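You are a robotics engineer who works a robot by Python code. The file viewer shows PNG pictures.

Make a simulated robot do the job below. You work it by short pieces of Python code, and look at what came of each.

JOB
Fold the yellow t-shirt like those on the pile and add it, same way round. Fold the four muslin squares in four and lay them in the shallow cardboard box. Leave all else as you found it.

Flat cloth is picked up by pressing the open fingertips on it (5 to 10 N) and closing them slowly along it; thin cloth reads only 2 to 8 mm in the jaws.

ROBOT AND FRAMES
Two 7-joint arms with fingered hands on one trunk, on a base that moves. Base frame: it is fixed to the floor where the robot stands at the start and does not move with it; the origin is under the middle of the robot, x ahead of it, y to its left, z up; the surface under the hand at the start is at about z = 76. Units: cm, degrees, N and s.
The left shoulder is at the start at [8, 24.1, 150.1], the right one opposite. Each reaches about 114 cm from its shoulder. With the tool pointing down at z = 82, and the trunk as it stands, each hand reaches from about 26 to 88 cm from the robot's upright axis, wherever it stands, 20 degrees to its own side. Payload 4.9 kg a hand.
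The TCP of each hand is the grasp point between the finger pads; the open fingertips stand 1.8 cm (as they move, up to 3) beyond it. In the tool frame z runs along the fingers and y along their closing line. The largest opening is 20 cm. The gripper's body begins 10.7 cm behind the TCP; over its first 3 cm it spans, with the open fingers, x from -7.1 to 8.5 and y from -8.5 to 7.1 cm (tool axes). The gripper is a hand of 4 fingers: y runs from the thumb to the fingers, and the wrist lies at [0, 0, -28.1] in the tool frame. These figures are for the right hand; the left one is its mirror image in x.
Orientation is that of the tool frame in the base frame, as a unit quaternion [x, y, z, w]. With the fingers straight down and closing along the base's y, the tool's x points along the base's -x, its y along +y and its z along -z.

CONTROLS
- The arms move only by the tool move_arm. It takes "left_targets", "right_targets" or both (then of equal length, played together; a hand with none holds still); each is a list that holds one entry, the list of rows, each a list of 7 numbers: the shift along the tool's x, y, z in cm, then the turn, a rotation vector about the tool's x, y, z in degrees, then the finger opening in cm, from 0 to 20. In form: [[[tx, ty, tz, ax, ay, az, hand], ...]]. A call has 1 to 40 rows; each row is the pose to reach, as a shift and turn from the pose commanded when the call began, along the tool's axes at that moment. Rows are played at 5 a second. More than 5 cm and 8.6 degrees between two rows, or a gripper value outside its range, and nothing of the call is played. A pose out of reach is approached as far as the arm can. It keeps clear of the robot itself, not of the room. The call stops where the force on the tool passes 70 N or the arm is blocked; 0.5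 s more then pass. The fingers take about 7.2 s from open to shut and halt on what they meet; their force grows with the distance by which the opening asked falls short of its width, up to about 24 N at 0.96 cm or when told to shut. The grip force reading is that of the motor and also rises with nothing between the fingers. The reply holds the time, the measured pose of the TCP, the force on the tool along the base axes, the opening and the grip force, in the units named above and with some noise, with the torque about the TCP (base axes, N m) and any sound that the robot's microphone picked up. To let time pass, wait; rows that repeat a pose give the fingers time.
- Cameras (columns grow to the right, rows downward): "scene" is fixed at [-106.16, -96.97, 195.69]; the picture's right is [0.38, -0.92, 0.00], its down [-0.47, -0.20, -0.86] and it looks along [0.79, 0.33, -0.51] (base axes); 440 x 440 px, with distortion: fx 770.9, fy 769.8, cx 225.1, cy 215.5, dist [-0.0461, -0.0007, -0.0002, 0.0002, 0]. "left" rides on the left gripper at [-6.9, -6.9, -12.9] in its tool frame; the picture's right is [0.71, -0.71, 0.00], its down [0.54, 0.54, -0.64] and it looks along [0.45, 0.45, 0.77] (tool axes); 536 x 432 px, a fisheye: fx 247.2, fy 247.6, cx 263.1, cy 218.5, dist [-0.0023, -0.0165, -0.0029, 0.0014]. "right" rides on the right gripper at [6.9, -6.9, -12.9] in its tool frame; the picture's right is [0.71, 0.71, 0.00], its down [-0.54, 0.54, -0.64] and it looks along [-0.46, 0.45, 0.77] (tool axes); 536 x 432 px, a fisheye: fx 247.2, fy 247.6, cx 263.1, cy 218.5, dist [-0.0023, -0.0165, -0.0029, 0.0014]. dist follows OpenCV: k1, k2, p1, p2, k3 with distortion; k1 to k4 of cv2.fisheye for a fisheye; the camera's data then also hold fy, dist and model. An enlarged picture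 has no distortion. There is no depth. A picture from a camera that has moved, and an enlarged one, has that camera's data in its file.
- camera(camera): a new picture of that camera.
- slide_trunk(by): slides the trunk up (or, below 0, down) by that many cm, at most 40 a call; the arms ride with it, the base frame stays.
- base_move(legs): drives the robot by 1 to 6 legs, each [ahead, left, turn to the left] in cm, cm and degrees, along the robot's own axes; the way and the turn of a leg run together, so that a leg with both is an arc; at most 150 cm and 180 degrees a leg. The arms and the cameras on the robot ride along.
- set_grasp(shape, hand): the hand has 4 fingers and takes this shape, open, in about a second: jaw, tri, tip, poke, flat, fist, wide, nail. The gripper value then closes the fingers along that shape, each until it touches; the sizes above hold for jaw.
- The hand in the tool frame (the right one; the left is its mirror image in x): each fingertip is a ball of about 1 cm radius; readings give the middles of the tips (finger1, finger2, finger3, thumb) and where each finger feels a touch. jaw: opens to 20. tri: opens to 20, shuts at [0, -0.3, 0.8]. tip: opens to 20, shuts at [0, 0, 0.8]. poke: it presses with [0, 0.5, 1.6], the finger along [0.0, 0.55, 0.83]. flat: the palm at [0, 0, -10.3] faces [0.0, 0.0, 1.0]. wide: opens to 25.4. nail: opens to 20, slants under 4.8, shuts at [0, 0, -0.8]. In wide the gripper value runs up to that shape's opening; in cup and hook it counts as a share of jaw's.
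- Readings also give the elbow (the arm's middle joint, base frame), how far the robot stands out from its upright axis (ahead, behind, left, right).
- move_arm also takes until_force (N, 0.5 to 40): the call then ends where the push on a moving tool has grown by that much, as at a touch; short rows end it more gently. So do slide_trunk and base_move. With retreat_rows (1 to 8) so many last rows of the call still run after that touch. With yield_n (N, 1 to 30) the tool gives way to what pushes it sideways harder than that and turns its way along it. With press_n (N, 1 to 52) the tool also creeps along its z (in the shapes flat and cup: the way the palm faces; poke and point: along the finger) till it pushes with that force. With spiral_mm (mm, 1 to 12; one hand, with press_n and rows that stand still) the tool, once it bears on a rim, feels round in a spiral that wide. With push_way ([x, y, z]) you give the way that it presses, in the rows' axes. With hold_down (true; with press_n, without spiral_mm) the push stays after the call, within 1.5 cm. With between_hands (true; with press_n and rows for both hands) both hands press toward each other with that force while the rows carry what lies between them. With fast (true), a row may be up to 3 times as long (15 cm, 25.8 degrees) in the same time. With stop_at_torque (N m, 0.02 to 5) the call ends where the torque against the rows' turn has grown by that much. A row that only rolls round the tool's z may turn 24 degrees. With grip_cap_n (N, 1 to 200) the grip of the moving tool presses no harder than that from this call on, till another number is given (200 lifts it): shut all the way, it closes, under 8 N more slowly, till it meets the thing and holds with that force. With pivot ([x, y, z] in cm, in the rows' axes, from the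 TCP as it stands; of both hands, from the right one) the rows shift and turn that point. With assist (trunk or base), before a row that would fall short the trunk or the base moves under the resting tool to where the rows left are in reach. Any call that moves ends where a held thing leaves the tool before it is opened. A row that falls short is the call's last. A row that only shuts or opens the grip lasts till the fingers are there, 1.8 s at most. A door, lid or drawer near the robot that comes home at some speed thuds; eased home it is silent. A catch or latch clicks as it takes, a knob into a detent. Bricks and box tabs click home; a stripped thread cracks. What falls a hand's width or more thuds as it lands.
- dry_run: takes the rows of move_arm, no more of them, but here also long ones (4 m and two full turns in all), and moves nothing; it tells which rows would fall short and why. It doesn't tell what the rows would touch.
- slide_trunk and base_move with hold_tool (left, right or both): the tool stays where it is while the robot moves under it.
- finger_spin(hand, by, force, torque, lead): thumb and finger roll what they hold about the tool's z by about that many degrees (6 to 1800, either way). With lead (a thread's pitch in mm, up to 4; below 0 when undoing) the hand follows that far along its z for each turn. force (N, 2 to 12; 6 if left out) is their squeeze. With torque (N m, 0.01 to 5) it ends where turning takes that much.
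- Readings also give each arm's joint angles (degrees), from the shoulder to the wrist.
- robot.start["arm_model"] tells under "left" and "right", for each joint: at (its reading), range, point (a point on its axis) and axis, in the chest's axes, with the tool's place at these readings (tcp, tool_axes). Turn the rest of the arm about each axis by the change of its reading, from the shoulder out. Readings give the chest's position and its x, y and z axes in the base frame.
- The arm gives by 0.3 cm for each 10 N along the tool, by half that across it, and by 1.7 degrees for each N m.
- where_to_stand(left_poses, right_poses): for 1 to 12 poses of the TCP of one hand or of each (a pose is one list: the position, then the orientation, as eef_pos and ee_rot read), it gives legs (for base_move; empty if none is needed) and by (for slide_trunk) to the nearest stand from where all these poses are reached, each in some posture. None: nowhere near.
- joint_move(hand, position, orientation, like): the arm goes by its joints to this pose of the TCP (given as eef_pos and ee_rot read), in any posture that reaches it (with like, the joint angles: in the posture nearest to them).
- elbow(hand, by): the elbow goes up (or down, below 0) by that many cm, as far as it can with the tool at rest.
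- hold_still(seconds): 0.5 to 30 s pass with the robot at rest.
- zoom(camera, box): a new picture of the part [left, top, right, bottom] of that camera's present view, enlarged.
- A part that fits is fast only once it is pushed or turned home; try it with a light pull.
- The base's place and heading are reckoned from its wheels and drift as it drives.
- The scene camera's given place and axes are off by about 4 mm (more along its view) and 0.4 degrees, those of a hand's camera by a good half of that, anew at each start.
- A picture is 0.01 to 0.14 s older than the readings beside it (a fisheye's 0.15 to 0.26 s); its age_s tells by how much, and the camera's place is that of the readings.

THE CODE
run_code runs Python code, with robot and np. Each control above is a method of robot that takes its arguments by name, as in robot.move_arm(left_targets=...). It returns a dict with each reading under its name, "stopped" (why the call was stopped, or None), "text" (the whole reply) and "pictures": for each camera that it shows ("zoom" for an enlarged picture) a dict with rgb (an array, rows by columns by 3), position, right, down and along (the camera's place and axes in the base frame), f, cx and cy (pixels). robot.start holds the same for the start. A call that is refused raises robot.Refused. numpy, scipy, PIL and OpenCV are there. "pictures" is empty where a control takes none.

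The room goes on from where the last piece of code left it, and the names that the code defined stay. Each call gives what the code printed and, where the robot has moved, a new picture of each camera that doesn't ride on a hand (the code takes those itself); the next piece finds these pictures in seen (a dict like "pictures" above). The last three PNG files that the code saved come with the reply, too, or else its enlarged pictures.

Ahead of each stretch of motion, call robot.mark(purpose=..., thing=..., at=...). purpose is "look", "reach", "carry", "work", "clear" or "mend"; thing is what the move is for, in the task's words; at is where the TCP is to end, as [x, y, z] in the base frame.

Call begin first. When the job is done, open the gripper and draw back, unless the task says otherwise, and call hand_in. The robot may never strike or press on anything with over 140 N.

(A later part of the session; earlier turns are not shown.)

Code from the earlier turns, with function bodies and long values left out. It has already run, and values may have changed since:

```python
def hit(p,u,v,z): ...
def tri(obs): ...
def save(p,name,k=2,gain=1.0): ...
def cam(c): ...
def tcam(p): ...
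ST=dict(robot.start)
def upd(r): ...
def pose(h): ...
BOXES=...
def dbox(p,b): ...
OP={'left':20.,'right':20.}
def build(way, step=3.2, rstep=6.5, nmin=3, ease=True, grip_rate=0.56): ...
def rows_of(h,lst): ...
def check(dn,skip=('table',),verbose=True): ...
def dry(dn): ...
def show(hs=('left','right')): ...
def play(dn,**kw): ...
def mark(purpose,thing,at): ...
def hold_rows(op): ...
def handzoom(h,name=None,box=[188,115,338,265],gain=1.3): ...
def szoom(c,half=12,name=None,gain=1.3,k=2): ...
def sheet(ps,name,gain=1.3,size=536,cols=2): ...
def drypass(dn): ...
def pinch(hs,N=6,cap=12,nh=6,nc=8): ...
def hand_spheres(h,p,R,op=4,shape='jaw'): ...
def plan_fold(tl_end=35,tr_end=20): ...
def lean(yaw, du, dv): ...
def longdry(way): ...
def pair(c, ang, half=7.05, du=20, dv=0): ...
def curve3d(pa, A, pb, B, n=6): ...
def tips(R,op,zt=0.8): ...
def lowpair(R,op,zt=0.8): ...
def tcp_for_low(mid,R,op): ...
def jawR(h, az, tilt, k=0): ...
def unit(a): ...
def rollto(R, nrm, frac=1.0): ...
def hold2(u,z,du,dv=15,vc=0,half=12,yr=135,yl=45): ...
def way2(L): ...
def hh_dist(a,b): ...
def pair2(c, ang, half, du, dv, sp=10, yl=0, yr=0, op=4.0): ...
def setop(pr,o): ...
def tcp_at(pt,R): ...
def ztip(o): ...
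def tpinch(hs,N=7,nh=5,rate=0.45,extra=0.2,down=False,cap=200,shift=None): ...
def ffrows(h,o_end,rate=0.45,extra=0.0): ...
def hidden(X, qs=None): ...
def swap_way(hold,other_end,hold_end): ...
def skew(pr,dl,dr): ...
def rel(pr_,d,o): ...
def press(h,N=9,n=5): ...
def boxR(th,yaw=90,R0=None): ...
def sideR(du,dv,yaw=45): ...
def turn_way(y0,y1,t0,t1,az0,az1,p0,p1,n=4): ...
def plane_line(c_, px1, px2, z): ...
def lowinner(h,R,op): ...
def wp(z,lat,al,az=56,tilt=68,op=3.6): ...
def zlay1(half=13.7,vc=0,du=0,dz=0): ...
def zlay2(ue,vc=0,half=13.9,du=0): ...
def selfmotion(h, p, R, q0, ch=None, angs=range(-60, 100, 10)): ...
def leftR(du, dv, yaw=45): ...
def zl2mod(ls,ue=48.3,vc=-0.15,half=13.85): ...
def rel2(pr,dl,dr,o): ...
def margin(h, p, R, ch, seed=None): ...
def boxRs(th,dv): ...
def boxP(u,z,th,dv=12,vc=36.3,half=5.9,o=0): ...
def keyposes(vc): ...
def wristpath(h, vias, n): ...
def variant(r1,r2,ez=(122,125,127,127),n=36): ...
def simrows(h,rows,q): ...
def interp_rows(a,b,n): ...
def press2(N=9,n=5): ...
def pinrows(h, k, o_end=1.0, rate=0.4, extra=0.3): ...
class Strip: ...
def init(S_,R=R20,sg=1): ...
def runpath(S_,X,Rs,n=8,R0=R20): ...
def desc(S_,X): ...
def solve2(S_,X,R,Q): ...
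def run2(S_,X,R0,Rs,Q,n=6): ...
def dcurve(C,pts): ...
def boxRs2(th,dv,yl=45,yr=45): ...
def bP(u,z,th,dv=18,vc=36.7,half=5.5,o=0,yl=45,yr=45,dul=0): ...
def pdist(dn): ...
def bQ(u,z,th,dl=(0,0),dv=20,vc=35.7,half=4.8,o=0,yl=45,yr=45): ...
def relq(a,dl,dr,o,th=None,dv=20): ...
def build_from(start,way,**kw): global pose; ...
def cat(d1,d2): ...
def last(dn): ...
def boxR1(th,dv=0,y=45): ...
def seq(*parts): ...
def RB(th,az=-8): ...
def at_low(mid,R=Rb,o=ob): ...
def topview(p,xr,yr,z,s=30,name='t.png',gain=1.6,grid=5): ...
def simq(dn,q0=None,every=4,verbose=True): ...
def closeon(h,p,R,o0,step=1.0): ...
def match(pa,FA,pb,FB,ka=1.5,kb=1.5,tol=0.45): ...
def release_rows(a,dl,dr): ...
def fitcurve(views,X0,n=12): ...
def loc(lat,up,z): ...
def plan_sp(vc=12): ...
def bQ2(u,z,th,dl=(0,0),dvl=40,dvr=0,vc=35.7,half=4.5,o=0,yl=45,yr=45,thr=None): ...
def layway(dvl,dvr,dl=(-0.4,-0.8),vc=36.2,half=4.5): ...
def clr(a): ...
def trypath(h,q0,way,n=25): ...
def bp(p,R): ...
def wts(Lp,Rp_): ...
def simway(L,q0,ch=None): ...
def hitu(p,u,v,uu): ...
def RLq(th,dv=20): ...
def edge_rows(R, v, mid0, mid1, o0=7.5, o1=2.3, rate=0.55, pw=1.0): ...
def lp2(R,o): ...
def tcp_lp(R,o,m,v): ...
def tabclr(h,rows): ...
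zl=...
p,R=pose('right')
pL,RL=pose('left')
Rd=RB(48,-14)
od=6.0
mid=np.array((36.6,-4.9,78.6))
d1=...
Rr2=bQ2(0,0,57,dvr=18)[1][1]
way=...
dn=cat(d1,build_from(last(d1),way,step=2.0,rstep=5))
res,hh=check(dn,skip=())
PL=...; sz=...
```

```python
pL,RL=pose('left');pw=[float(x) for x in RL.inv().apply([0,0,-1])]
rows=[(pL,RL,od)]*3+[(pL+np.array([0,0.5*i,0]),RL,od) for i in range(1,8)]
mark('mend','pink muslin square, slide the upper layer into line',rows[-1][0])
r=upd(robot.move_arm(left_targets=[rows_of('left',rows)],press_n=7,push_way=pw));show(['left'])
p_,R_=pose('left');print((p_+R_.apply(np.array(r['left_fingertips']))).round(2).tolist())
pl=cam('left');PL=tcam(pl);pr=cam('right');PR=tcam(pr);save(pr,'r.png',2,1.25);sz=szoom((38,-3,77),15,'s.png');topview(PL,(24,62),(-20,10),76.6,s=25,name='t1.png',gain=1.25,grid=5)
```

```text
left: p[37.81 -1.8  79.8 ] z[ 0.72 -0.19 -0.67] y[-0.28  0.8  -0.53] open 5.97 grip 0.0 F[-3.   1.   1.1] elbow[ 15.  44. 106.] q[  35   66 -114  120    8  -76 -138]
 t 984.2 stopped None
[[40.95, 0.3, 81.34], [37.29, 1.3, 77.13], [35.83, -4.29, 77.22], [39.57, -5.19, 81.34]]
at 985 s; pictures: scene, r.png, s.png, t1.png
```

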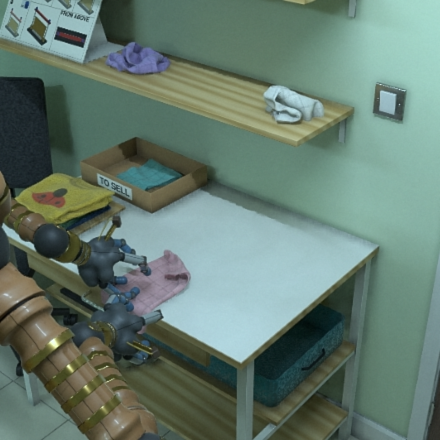

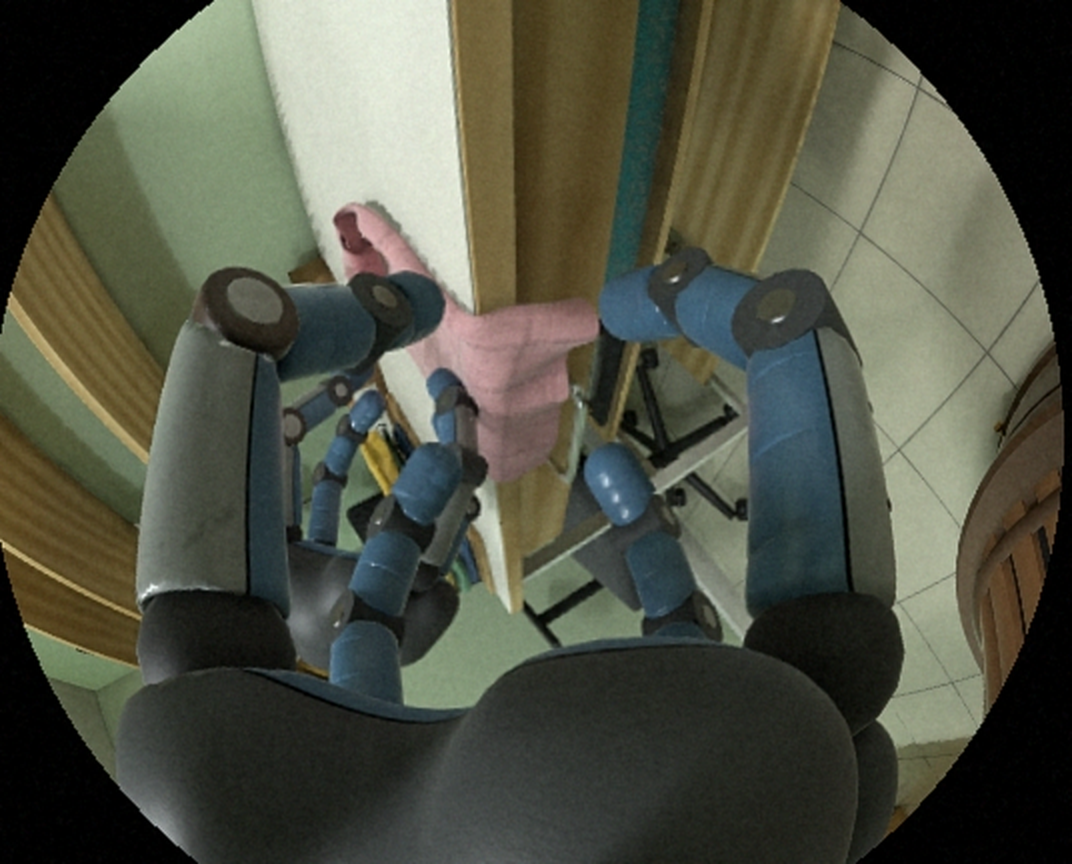

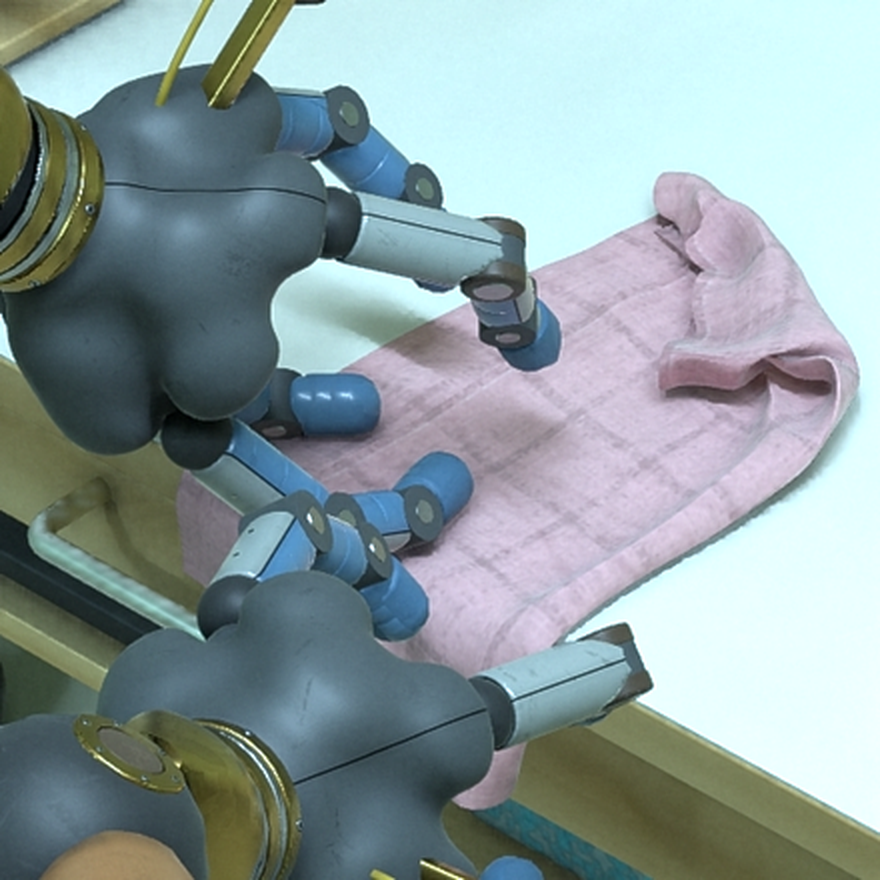

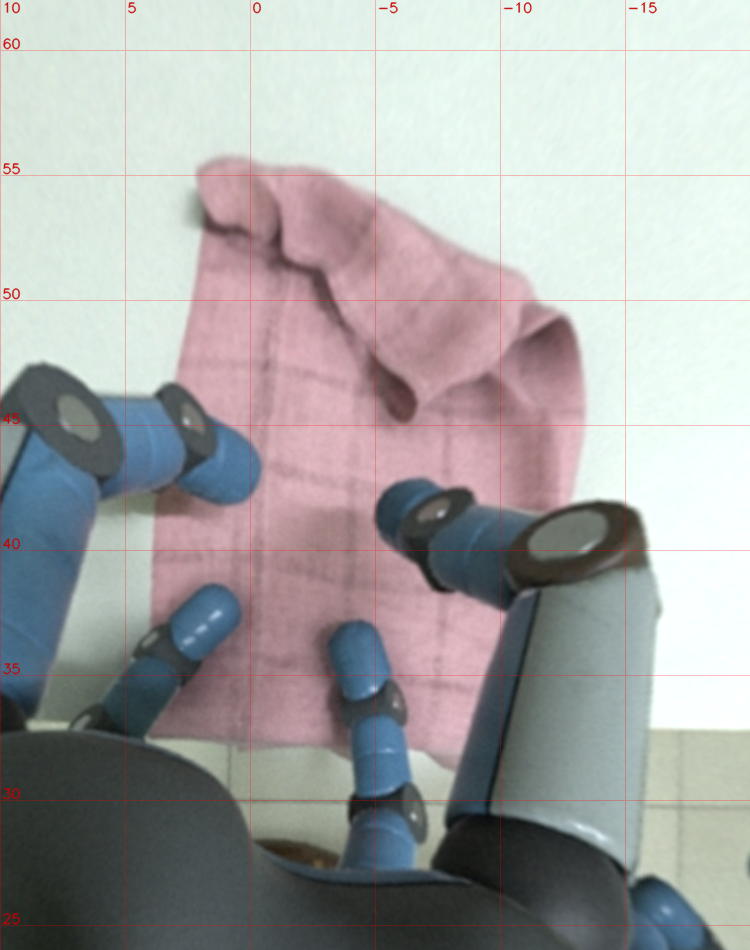

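```python
pL,RL=pose('left');Rd=RB(48,-4);od=8.0
def tip_left(R,o):
    T=tips(R,o);i=np.argsort(T[:,2])[:2];T=T[i];return T[np.argmax(T[:,1])]
tl=np.array((36.8,3.15,77.3))
dn=build({'left':[(tl+[0,-0.9,0.6]-tip_left(Rd,7),Rd,7),(tl-tip_left(Rd,od),Rd,od)]},step=1.0,rstep=4);res,hh=check(dn,skip=())
mark('mend','pink muslin square, slide the upper layer into line',dn['left'][-1][0])
r=play(dn);r=press('left',N=12,n=4)
pl=cam('left');PL=tcam(pl);topview(PL,(28,50),(-15,10),76.3,s=32,name='t1.png',gain=1.25,grid=5)
```

```text
check left hand (0.3, 'table', 6) arm (23.2, 'table', 0) ikerr 0 q [  32.   63. -111.  118.    8.  -86. -134.]
 rows 7 hand-hand (5.9, 3)
 left: p[38.31 -0.52 80.1 ] z[ 0.74 -0.05 -0.67] y[-0.43  0.74 -0.52] open 7.83 grip 0.0 F[-3.4  2.2  8.9] elbow[ 15.  42. 104.] q[  33   63 -112  119    8  -86 -133]
 t 987.8 stopped None
  tips [[41.54, 2.83, 82.13], [36.91, 2.99, 77.15], [36.44, -3.86, 77.06], [41.04, -4.24, 82.09]]
at 988 s; pictures: scene, t1.png
```

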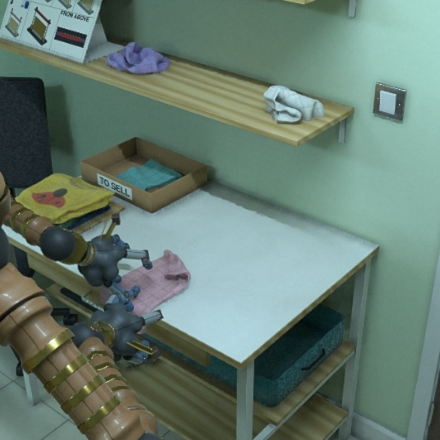

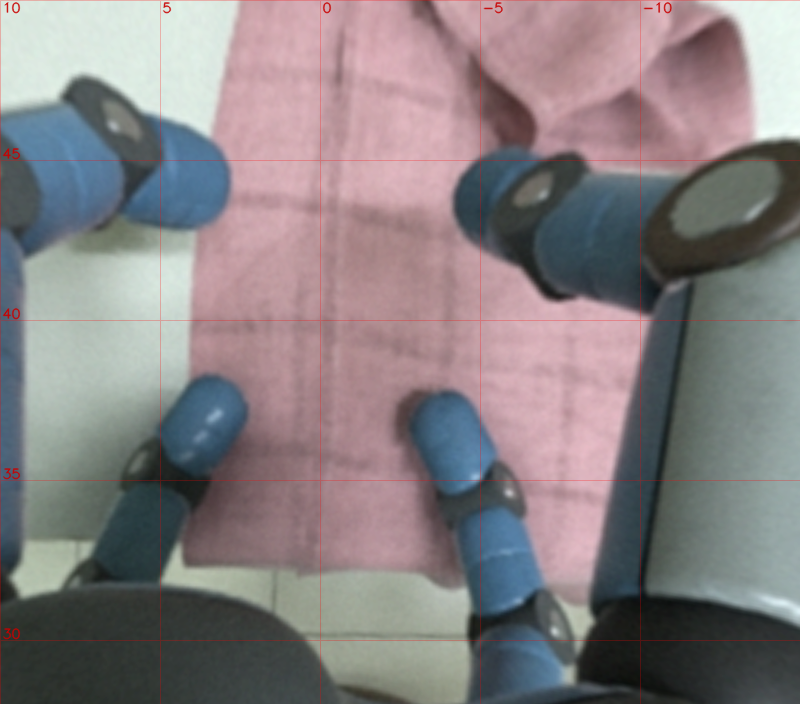

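```python
pL,RL=pose('left');tl=pL+tip_left(RL,OP['left'])
rows=[(tl-tip_left(RL,o)-np.array([0,0,0.15*(i+1)/9]),RL,float(o)) for i,o in enumerate(np.linspace(8,4.0,10)[1:])]
r=play({'left':rows});show(['left'])
p_,R_=pose('left');print((p_+R_.apply(np.array(r['left_fingertips']))).round(2).tolist())
pl=cam('left');PL=tcam(pl);topview(PL,(28,57),(-15,10),76.3,s=30,name='t1.png',gain=1.25,grid=5);pr=cam('right');PR=tcam(pr);save(pr,'r.png',2,1.25);sz=szoom((38,-3,77),15,'s.png')
```

```text
 left: p[37.54  1.02 78.61] z[ 0.74 -0.05 -0.67] y[-0.43  0.74 -0.52] open 4.11 grip 0.1 F[-2.9  3.3  2. ] elbow[ 14.  43. 104.] q[  35   63 -114  119    6  -85 -132]
 t 990.1 stopped None
[[38.5, 2.09, 79.41], [37.0, 2.27, 77.71], [36.8, -0.08, 77.71], [38.6, -0.51, 79.52]]
at 991 s; pictures: scene, t1.png, r.png, s.png
```

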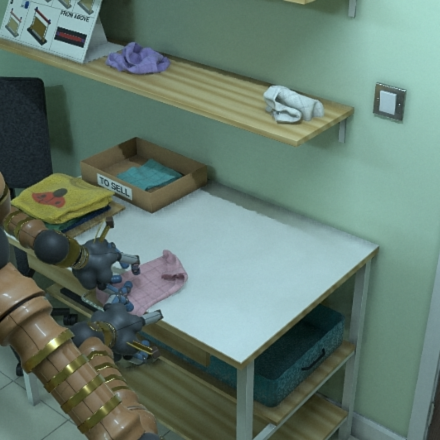

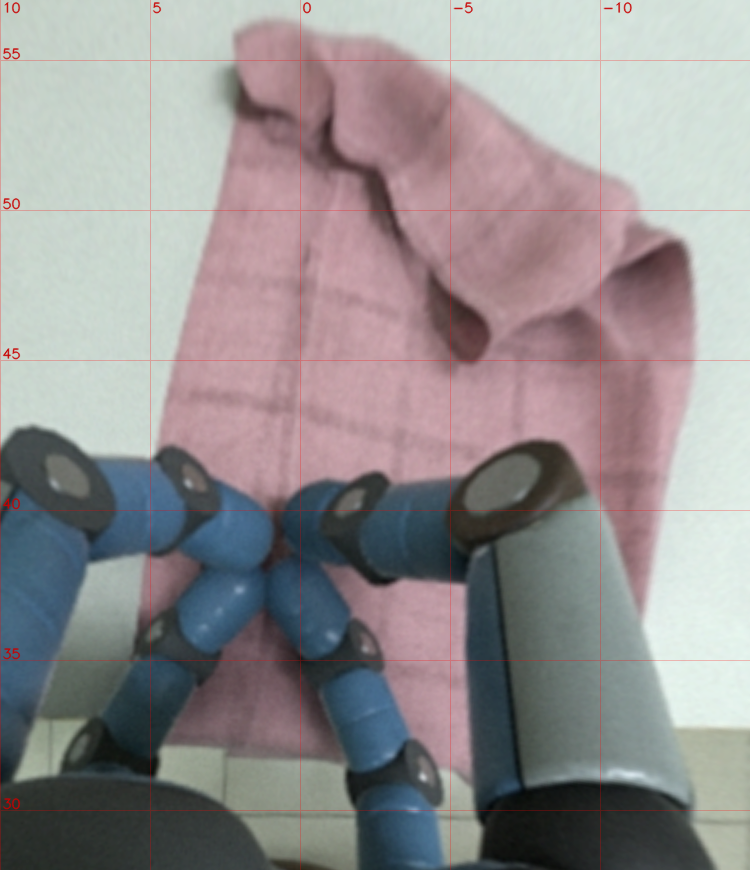

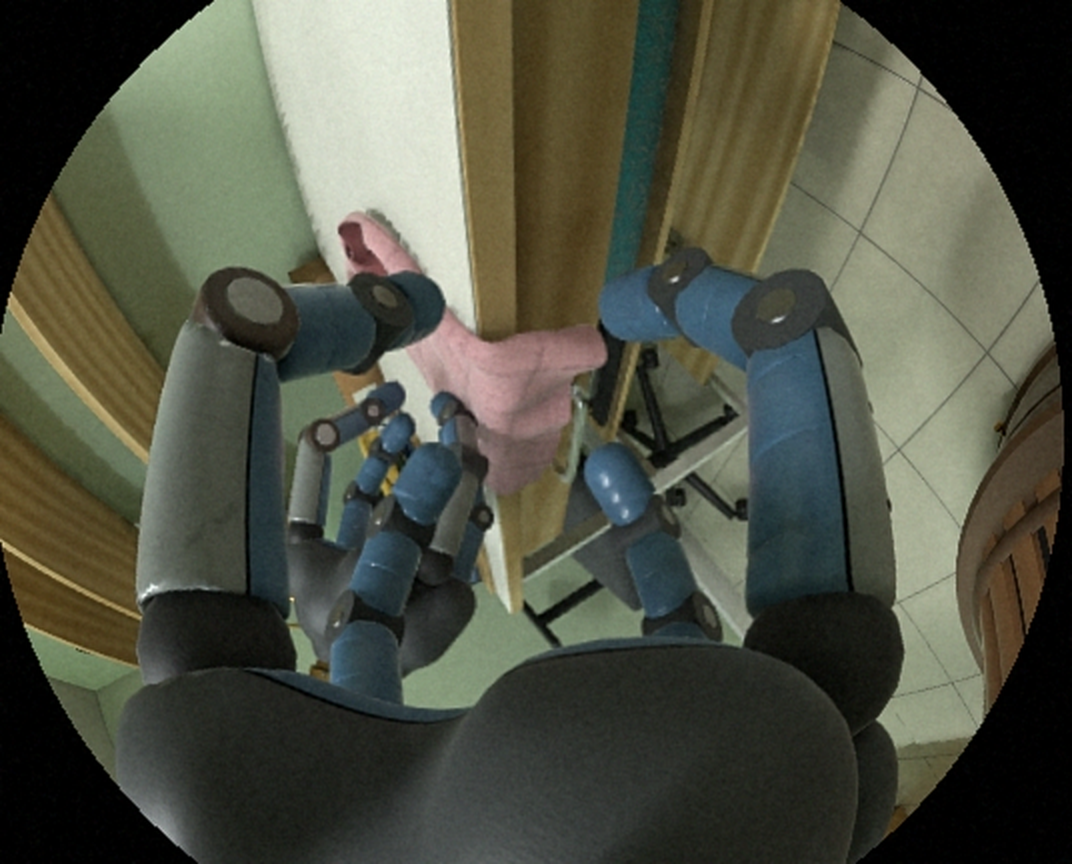

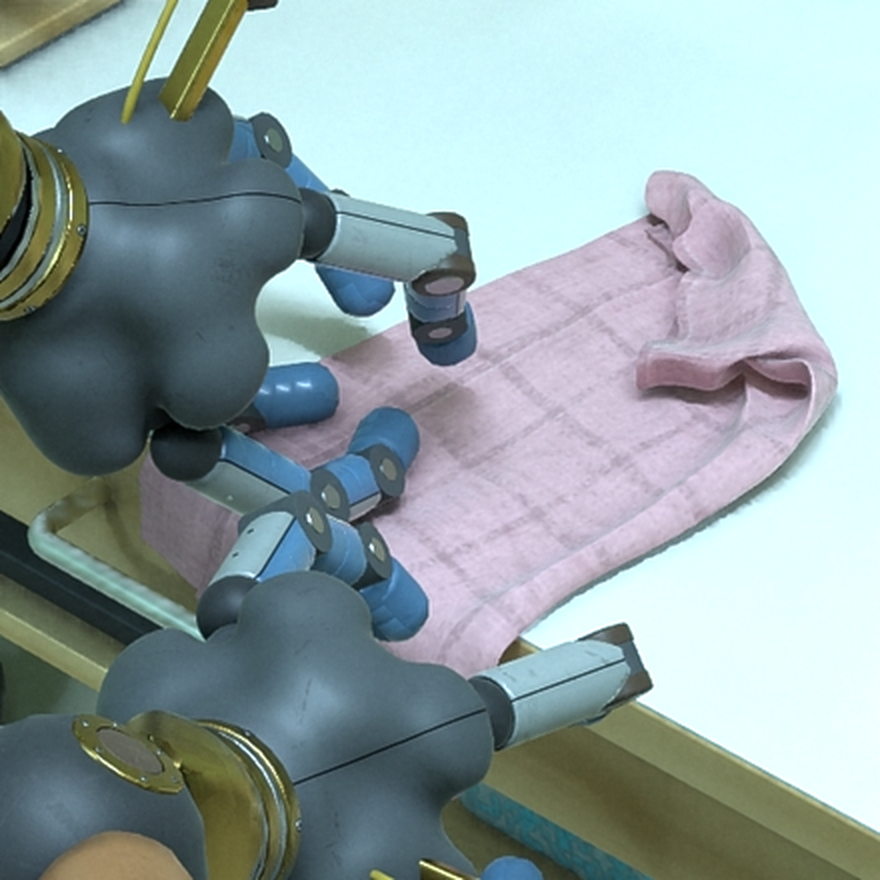

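```python
print(ST['left_fingertips'],ST['left_opening'],ST['right_fingertips'],ST['right_opening'])
pl=cam('left');save(pl,'l.png',2,1.25)
zr=handzoom('right','zr.png',box=[215,140,325,260],gain=1.25)
print(tri([(PR,500/2,494/2),(sz,146/2,465/2)]))
```

```text
[[-1.64, -0.04, 0.12], [-0.09, 1.63, 0.15], [1.6, -0.02, 0.11], [0.0, -2.06, 0.24]] 4.11 [[4.63, -0.09, 0.73], [-0.03, 4.75, 0.82], [-4.81, -0.08, 0.85], [0.03, -4.69, 0.77]] 7.38
(array([31.56,  5.2 , 76.05]), [0.07, 0.07])
at 991 s; pictures: l.png, zr.png
```

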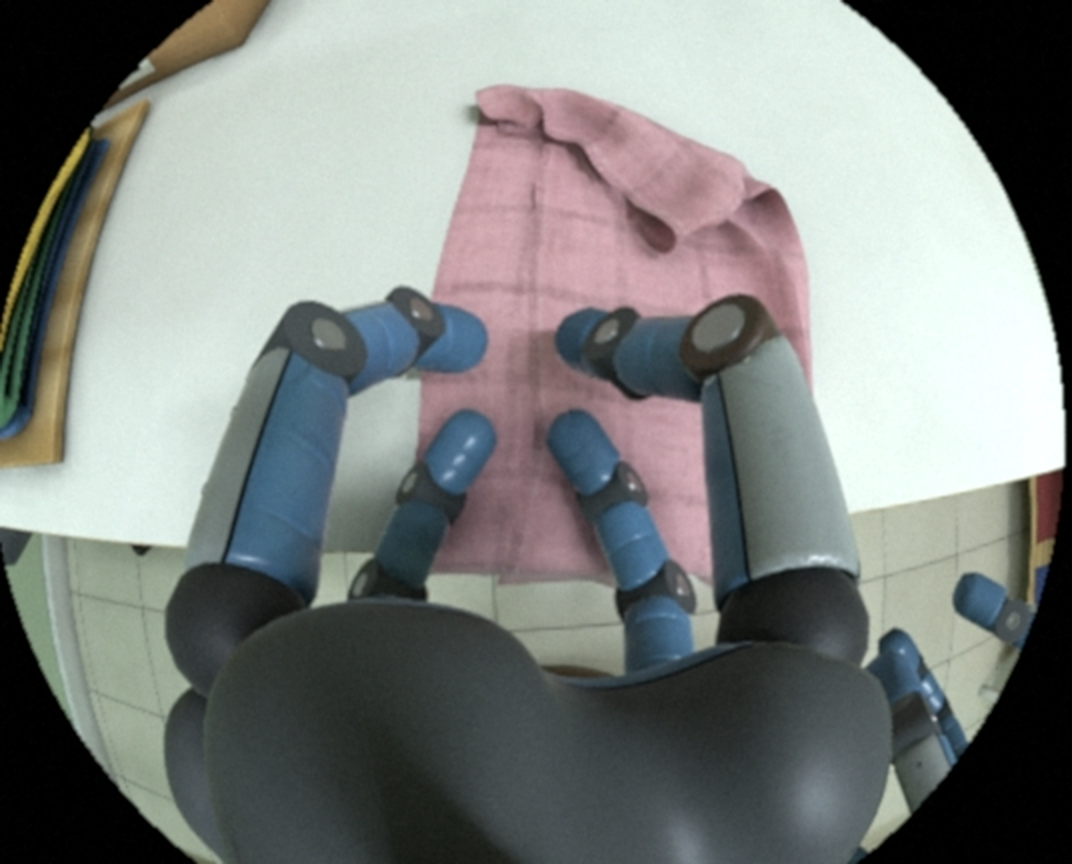

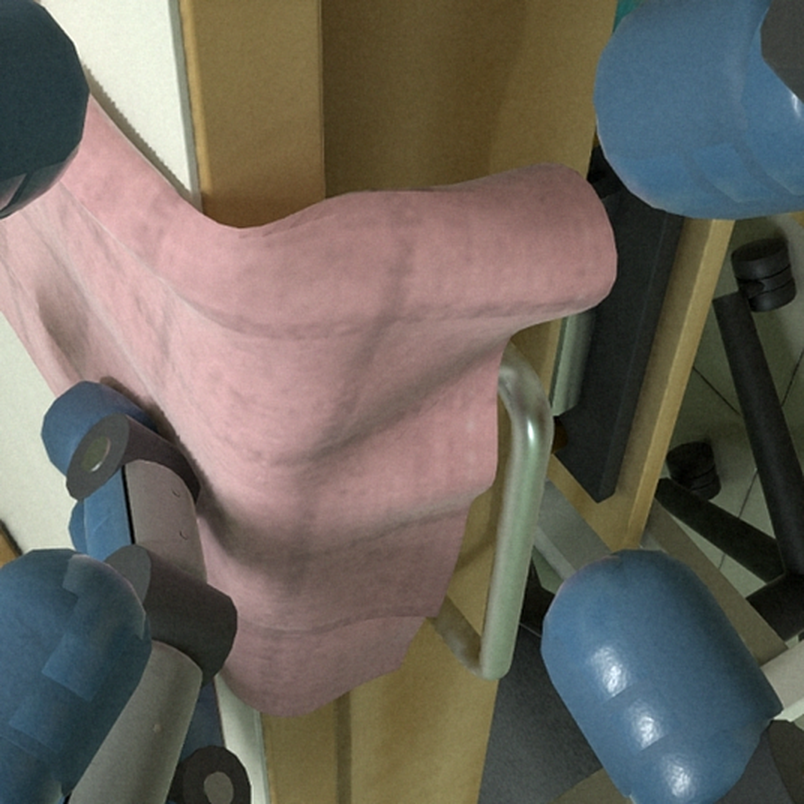

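```python
pL,RL=pose('left');pw=[float(x) for x in RL.inv().apply([0,0,-1])]
rows=[(pL,RL,4.0)]*3+[(pL+np.array([0.5*i,0,0]),RL,4.0) for i in range(1,6)]
mark('mend','pink muslin square, slide it back a little',rows[-1][0])
r=upd(robot.move_arm(left_targets=[rows_of('left',rows)],press_n=7,push_way=pw));show(['left'])
p_,R_=pose('left');print((p_+R_.apply(np.array(r['left_fingertips']))).round(2).tolist())
pl=cam('left');PL=tcam(pl);save(pl,'l.png',2,1.25);zr=handzoom('right','zr.png',box=[215,140,325,260],gain=1.25);sz=szoom((33,2,76),10,'s.png')
```

```text
left: p[39.87  0.96 79.42] z[ 0.74 -0.05 -0.67] y[-0.42  0.74 -0.52] open 4.05 grip 0.0 F[-5.1  1.1  7. ] elbow[ 15.  43. 105.] q[  34   64 -112  117    8  -83 -133]
 t 993.2 stopped None
[[42.02, 2.97, 80.47], [39.15, 3.3, 77.18], [38.85, -1.13, 77.07], [41.75, -1.3, 80.54]]
at 994 s; pictures: scene, l.png, zr.png, s.png
```

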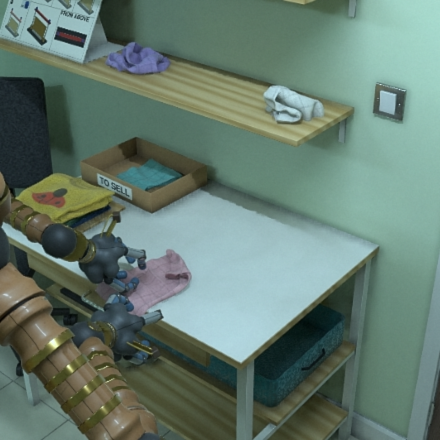

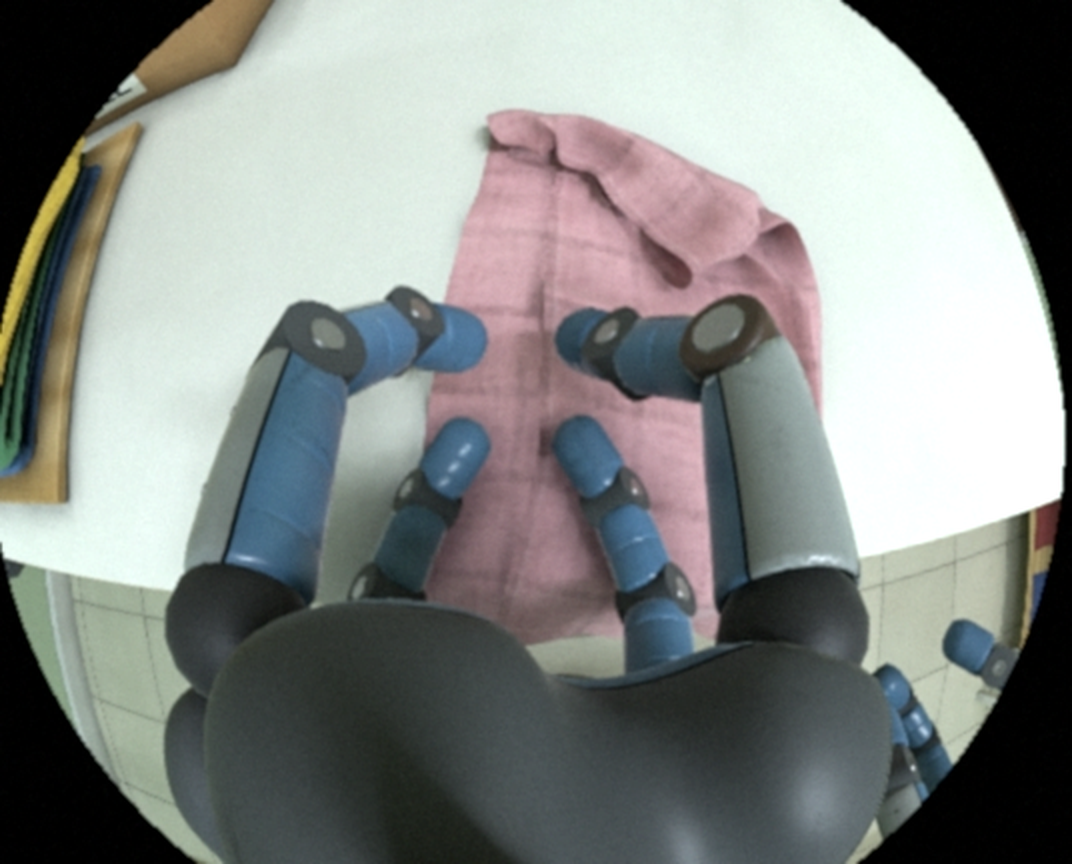

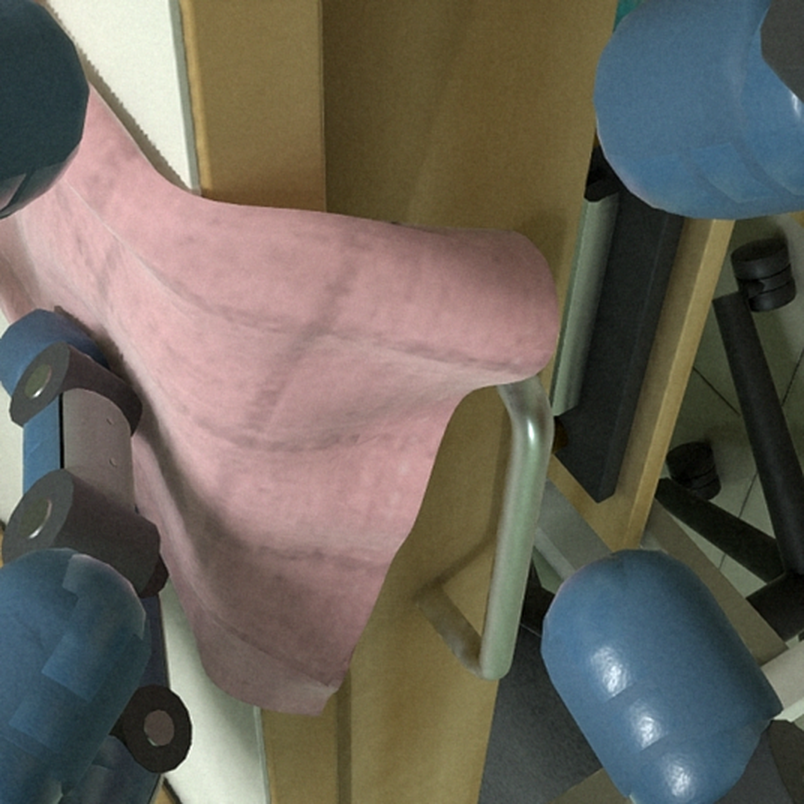

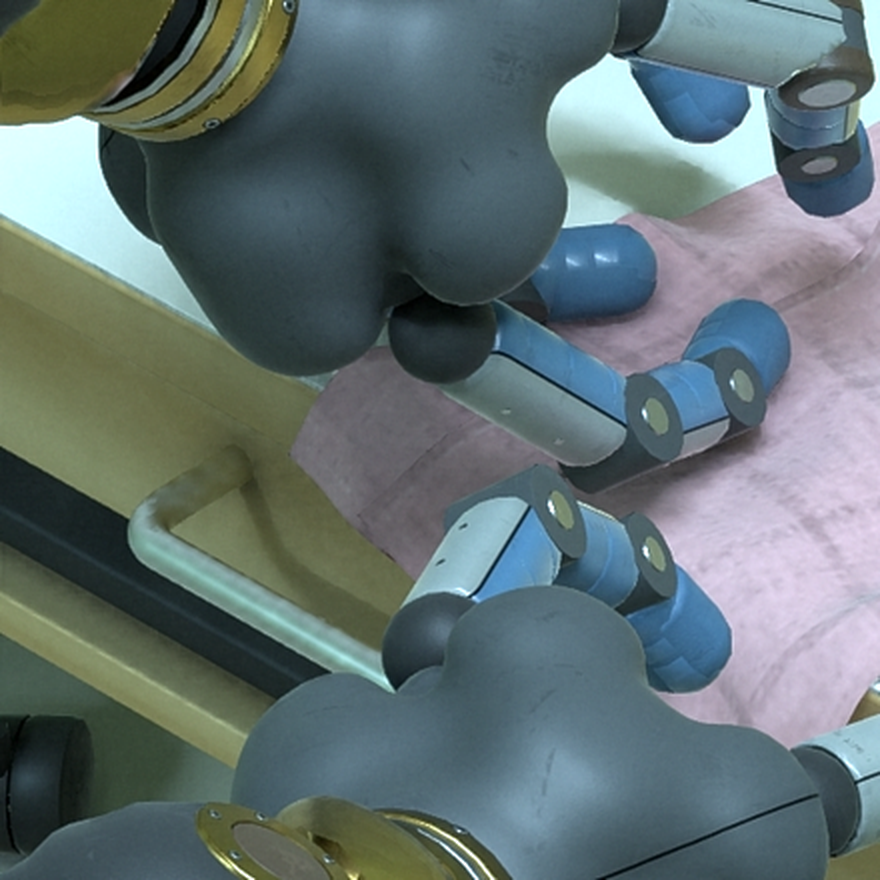

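```python
print('C',tri([(zr,322/1.5,714/1.5),(sz,291/2,455/2)]))
print('D',tri([(zr,336/1.5,688/1.5),(sz,352/2,524/2)]))
print('C edge',tri([(zr,258/1.5,708/1.5),(sz,325/2,390/2)]))
```

```text
C (array([31.29,  5.74, 74.98]), [0.14, 0.14])
D (array([30.29,  2.58, 75.12]), [0.09, 0.09])
C edge (array([32.31,  5.64, 76.23]), [0.22, 0.22])
at 994 s; pictures: none, as the robot has not moved
```

```python
pL,RL=pose('left');pw=[float(x) for x in RL.inv().apply([0,0,-1])]
rows=[(pL,RL,4.0)]*2+[(pL+np.array([-0.42*i,0,0]),RL,4.0) for i in range(1,4)]
mark('mend','pink muslin square, slide it to the edge',rows[-1][0])
r=upd(robot.move_arm(left_targets=[rows_of('left',rows)],press_n=7,push_way=pw));show(['left'])
pL,RL=pose('left');RLc=RB(58,-22)
pre=(tcp_lp(RLc,6.5,(27.0,0,73.6),5.2),RLc,6.5)
dn=build({'left':[(pL+[-1,0.3,2.6],RL,4.6),((29.5,4,82.5),RB(54,-14),5.8),((26.5,5.4,79),RLc,6.5),pre]},step=2.2,rstep=5);res,hh=check(dn,skip=());simq(dn,every=99)
if hh[0]>=1 and drypass(dn):
    mark('reach','pink muslin square, one corner',dn['left'][-1][0])
    r=play(dn);upd(robot.hold_still(seconds=0.5));show(['left'])
    zl=handzoom('left','zl.png',gain=1.25);zr=handzoom('right','zr.png',box=[215,160,325,280],gain=1.25);sz=szoom((31,4,76),9,'s.png')
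```

```text
left: p[38.77  0.95 79.17] z[ 0.74 -0.05 -0.67] y[-0.42  0.74 -0.53] open 4.11 grip 0.0 F[-0.6  1.8  6.7] elbow[ 15.  43. 104.] q[  34   64 -113  118    7  -84 -132]
 t 995.2 stopped None
 check left hand (1.2, 'table', 0) arm (23.4, 'table', 0) ikerr 0 q [  49.   68. -138.  130.  -21.  -70. -127.]
 rows 11 hand-hand (7.8, 0)
 sim left margin 9 err 0.0 [[49, 68, -138, 130, -21, -70, -127]]
 left: p[27.82  5.5  76.43] z[ 0.78 -0.31 -0.54] y[-0.09  0.8  -0.6 ] open 6.54 grip 0.1 F[-1.7  2.9  1.3] elbow[  9.  53. 107.] q[  48   69 -138  130  -21  -71 -127]
 t 998.4 stopped None
at 998 s; pictures: scene, zl.png, zr.png, s.png
```

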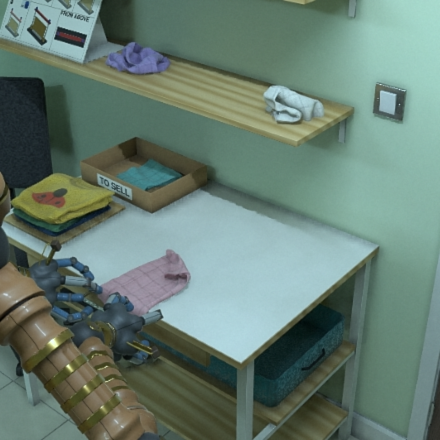

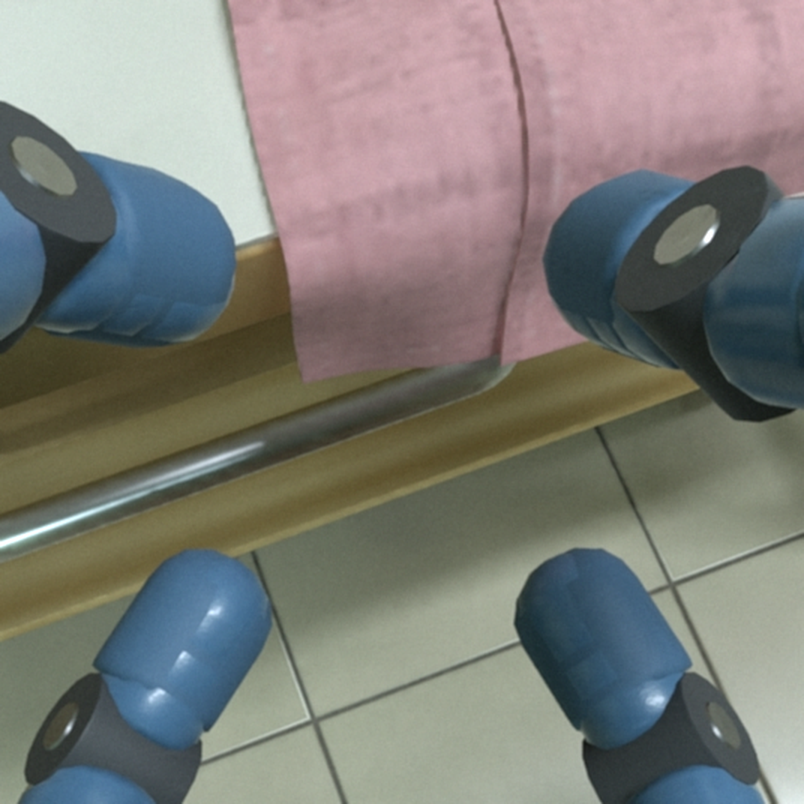

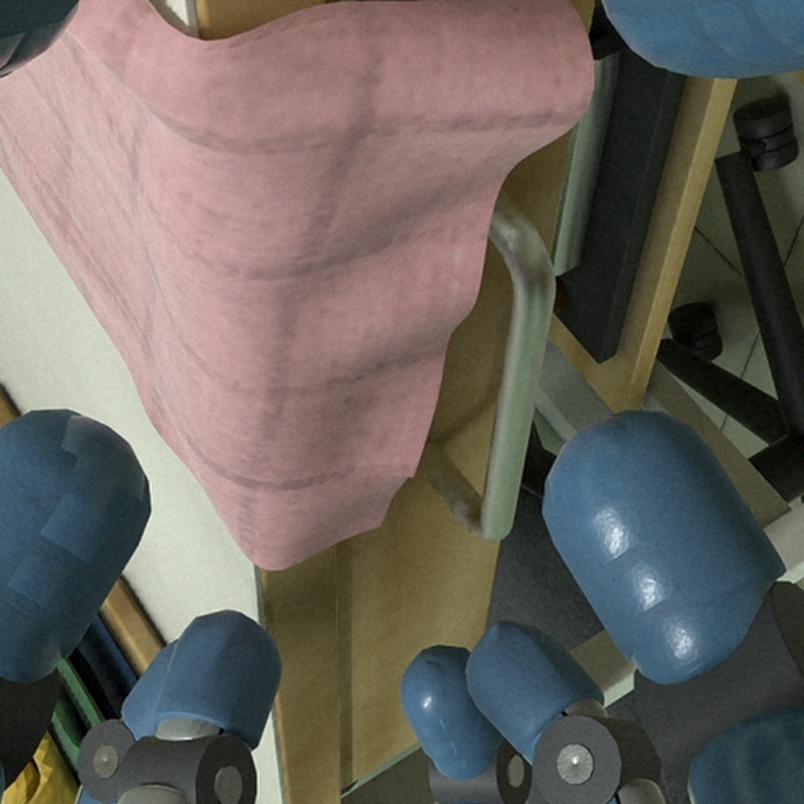

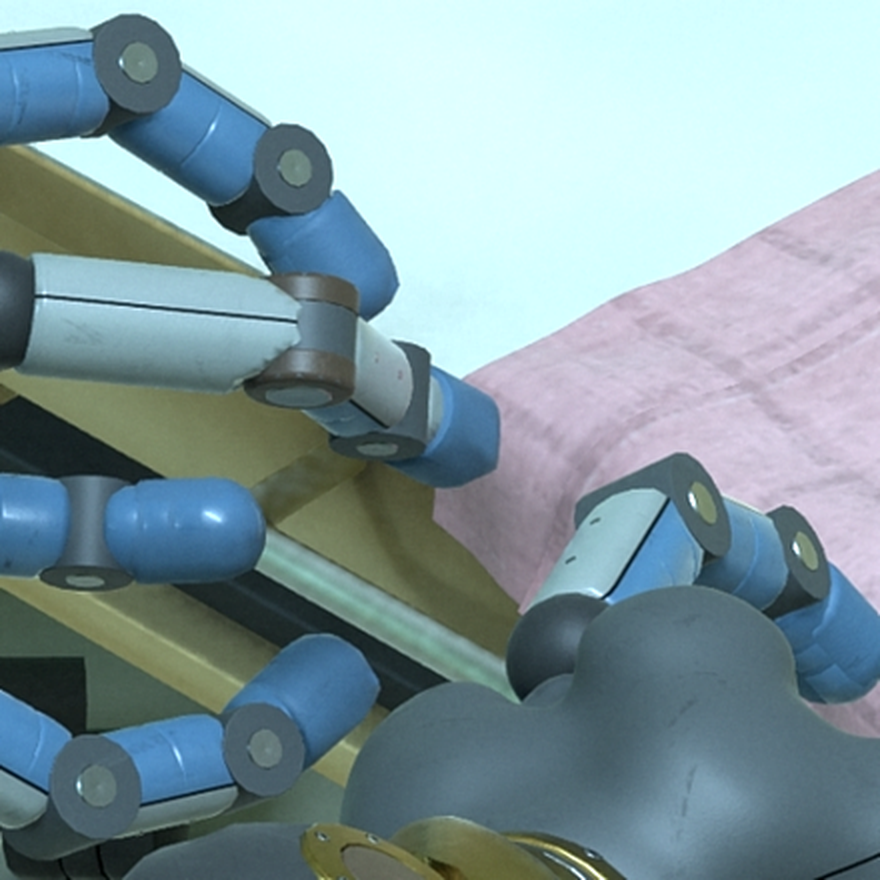

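```python
print('C',tri([(zr,382/1.5,525/1.5),(sz,433/2,517/2),(zl,304/1.5,381/1.5)]))
print('D',tri([(zr,414/1.5,476/1.5),(zl,501/1.5,364/1.5)]))
print('edge',hit(zl,280/1.5,238/1.5,76),'inner hem',hit(zl,522/1.5,220/1.5,76.4))
print('handle',tri([(zr,522/1.5,285/1.5),(zl,500/1.5,372/1.5)]),tri([(zr,492/1.5,525/1.5),(sz,250/2,540/2)]))
```

```text
C (array([31.65,  5.68, 72.97]), [0.16, 0.15, 0.05])
D (array([30.78,  2.4 , 72.7 ]), [0.07, 0.07])
edge [32.55338184  5.51357286 76.        ] inner hem [31.26171788  2.18059853 76.4       ]
handle (array([32.86,  1.16, 68.07]), [0.13, 0.13]) (array([33.01, 13.37, 67.93]), [0.04, 0.04])
at 998 s; pictures: none, as the robot has not moved
```

```python
BOXES['table']=([32.35,-41.5,73.4],[96.3,56,76]);BOXES['drawer']=([34.6,-33,65],[90,44,73.4]);BOXES['handle']=([32.2,0,67.2],[35,14.5,68.9])
def tipoff(R,o,side):
    # offset of the low fingertip on the given side (+1 left, -1 right)
    T=tips(R,o,0.8 if o>3 else 0.55);i=np.argsort(T[:,2])[:2];T=T[i];return T[np.argmax(side*T[:,1])]
def scoop(R,side,P):
    return [(np.array(x,float)-tipoff(R,max(o,1.0),side),R,o) for x,o in P]
RLc=RB(58,-8)
P=[((28.8,5.4,71.8),7.7),((32.1,4.8,71.5),8),((31.4,4.8,72.5),7),((31.05,4.9,74.1),5.5),((30.95,5.0,75.4),3.5),((30.9,5.05,75.9),2.0)]
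dn=build({'left':scoop(RLc,1,P)},step=1.2,rstep=5,ease=False);e=dn['left'][-1];dn['left']+=[(e[0]+np.array([0,0,0.05]),RLc,o) for o in (1.3,0,0)]
print(tabclr('left',[(p_,R_,max(o_,1)) for p_,R_,o_ in dn['left']]));check(dn);simq(dn,every=99);print(dry(dn)[:100])
print((e[0]+tips(RLc,2,0.5)).round(1))
```

```text
[1.4, 1.0, 0.7, 0.6, 0.5, 0.5, 0.5, 0.5, 0.2, 0.2, 0.3, 0.3, 0.4, 0.4, 0.4, 0.4, 0.3, 0.2, 0.1, 0.1, 0.1]
 check left hand (1.5, 'drawer', 6) arm (23.0, 'table', 6) ikerr 0 q [  43.   59. -128.  126.  -16.  -85. -129.]
 rows 21 hand-hand (7.0, 3)
 sim left margin 11 err 0.0 [[43, 59, -128, 126, -16, -85, -129]]
every row is in reach
left fingertips at the last pose, as now bent (base frame): [[33.9, -3.5, 79.5
[[30.5  2.3 75.9]
 [30.9  5.1 75.9]
 [32.3  4.8 78.3]
 [31.9  2.  78.3]]
at 998 s; pictures: scene
```

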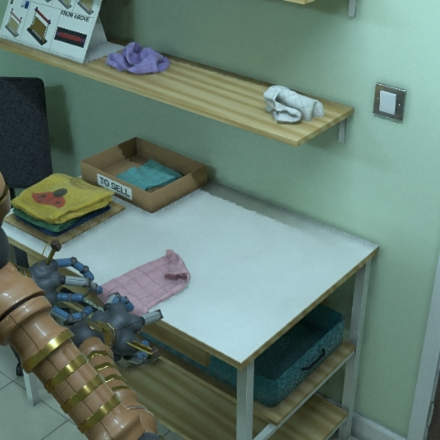

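```python
P=[((28.8,5.4,71.8),7.7),((32.1,4.8,71.5),8),((31.35,4.8,72.5),7),((31.0,5.0,74.1),5.5),((30.9,5.4,75.3),3.8)]
dn=build({'left':scoop(RLc,1,P)},step=1.2,rstep=5,ease=False)
mark('reach','pink muslin square, one corner',dn['left'][-1][0])
r=play(dn);show(['left']);p_,R_=pose('left');print((p_+R_.apply(np.array(r['left_fingertips']))).round(2).tolist())
zl=handzoom('left','zl.png',gain=1.25);zr=handzoom('right','zr.png',box=[205,160,315,280],gain=1.25)
```

```text
left: p[30.97  3.32 77.47] z[ 0.84 -0.12 -0.53] y[-0.27  0.75 -0.6 ] open 4.2 grip 7.6 F[-1.1  1.4  0.3] elbow[  9.  47. 100.] q[  43   59 -129  126  -16  -86 -129]
 t 1001.6 stopped None
[[32.51, 4.78, 78.61], [30.77, 5.12, 75.63], [30.3, 1.75, 75.79], [32.19, 1.14, 78.86]]
at 1003 s; pictures: scene, zl.png, zr.png
```

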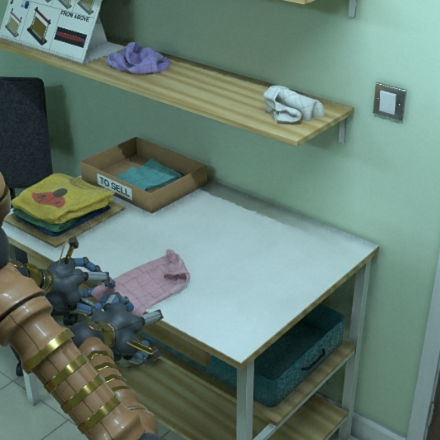

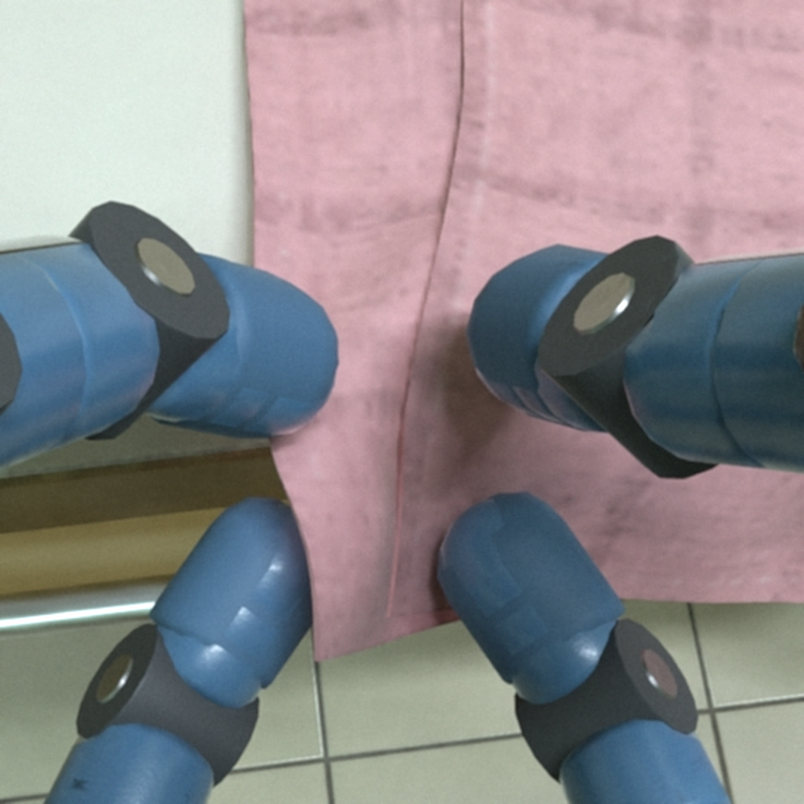

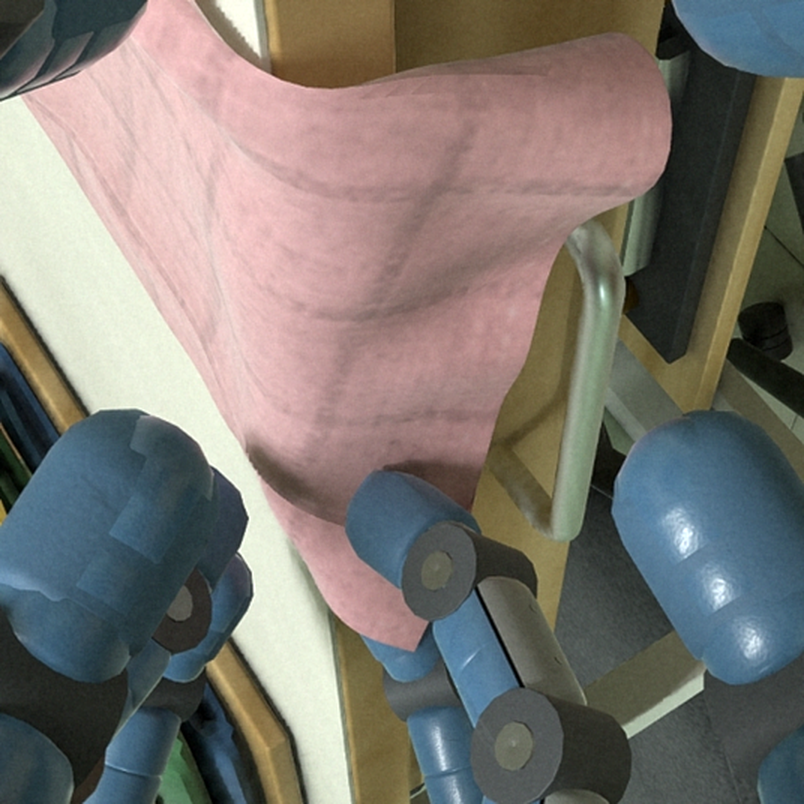

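```python
print('C',tri([(zr,415/1.5,650/1.5),(zl,318/1.5,660/1.5)]))
A=np.array([(255,250),(272,445),(295,510),(310,570),(318,660)])/1.5;B=np.array([(262,490),(295,550),(335,615),(375,640),(415,650)])/1.5
print(curve3d(zl,A,zr,B))
A=np.array([(445,210),(415,350),(402,450),(396,530),(390,615)])/1.5;B=np.array([(235,400),(250,455),(300,505),(345,525),(420,535)])/1.5
print(curve3d(zl,A,zr,B))
```

```text
C (array([29.16,  4.76, 75.75]), [0.25, 0.25])
[170. 167.] 0 (array([35.03,  5.01, 76.73]), [0.54, 0.54])
[175. 222.] 3 (array([34.33,  4.9 , 76.52]), [0.0, 0.0])
[180. 277.] 37 (array([32.91,  4.93, 76.64]), [0.01, 0.01])
[193. 331.] 68 (array([31.58,  4.76, 76.73]), [0.01, 0.01])
[207. 385.] 99 (array([30.35,  4.62, 76.71]), [0.01, 0.01])
[212. 440.] 132 (array([29.32,  4.68, 76.13]), [0.0, 0.0])
None
[297. 140.] 0 (array([35.63,  2.01, 76.6 ]), [0.34, 0.34])
[285. 193.] 19 (array([34.66,  2.34, 76.61]), [0.0, 0.0])
[275. 247.] 55 (array([33.37,  2.76, 76.56]), [0.01, 0.01])
[268. 301.] 86 (array([32.3 ,  3.07, 76.13]), [0.01, 0.01])
[264. 356.] 121 (array([31.36,  3.3 , 75.23]), [0.01, 0.01])
[260. 410.] 149 (array([30.52,  3.47, 74.34]), [0.2, 0.2])
None
at 1003 s; pictures: none, as the robot has not moved
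```

```python
pL,RL=pose('left')
dn={'left':[(pL+np.array([0,0,0.0]),RL,o) for o in (3.2,2.6,2.0,1.3,0,0)]}
r=play(dn);upd(robot.hold_still(seconds=0.5));show(['left'])
zl=handzoom('left','zl.png',gain=1.25);zr=handzoom('right','zr.png',box=[205,160,315,280],gain=1.25)
```

```text
left: p[30.98  3.29 77.48] z[ 0.84 -0.12 -0.53] y[-0.27  0.75 -0.6 ] open 0.24 grip 23.8 F[-1.1  1.4  0.7] elbow[  9.  47. 100.] q[  43   59 -129  126  -16  -86 -129]
 t 1007.1 stopped None
at 1007 s; pictures: scene, zl.png, zr.png
```

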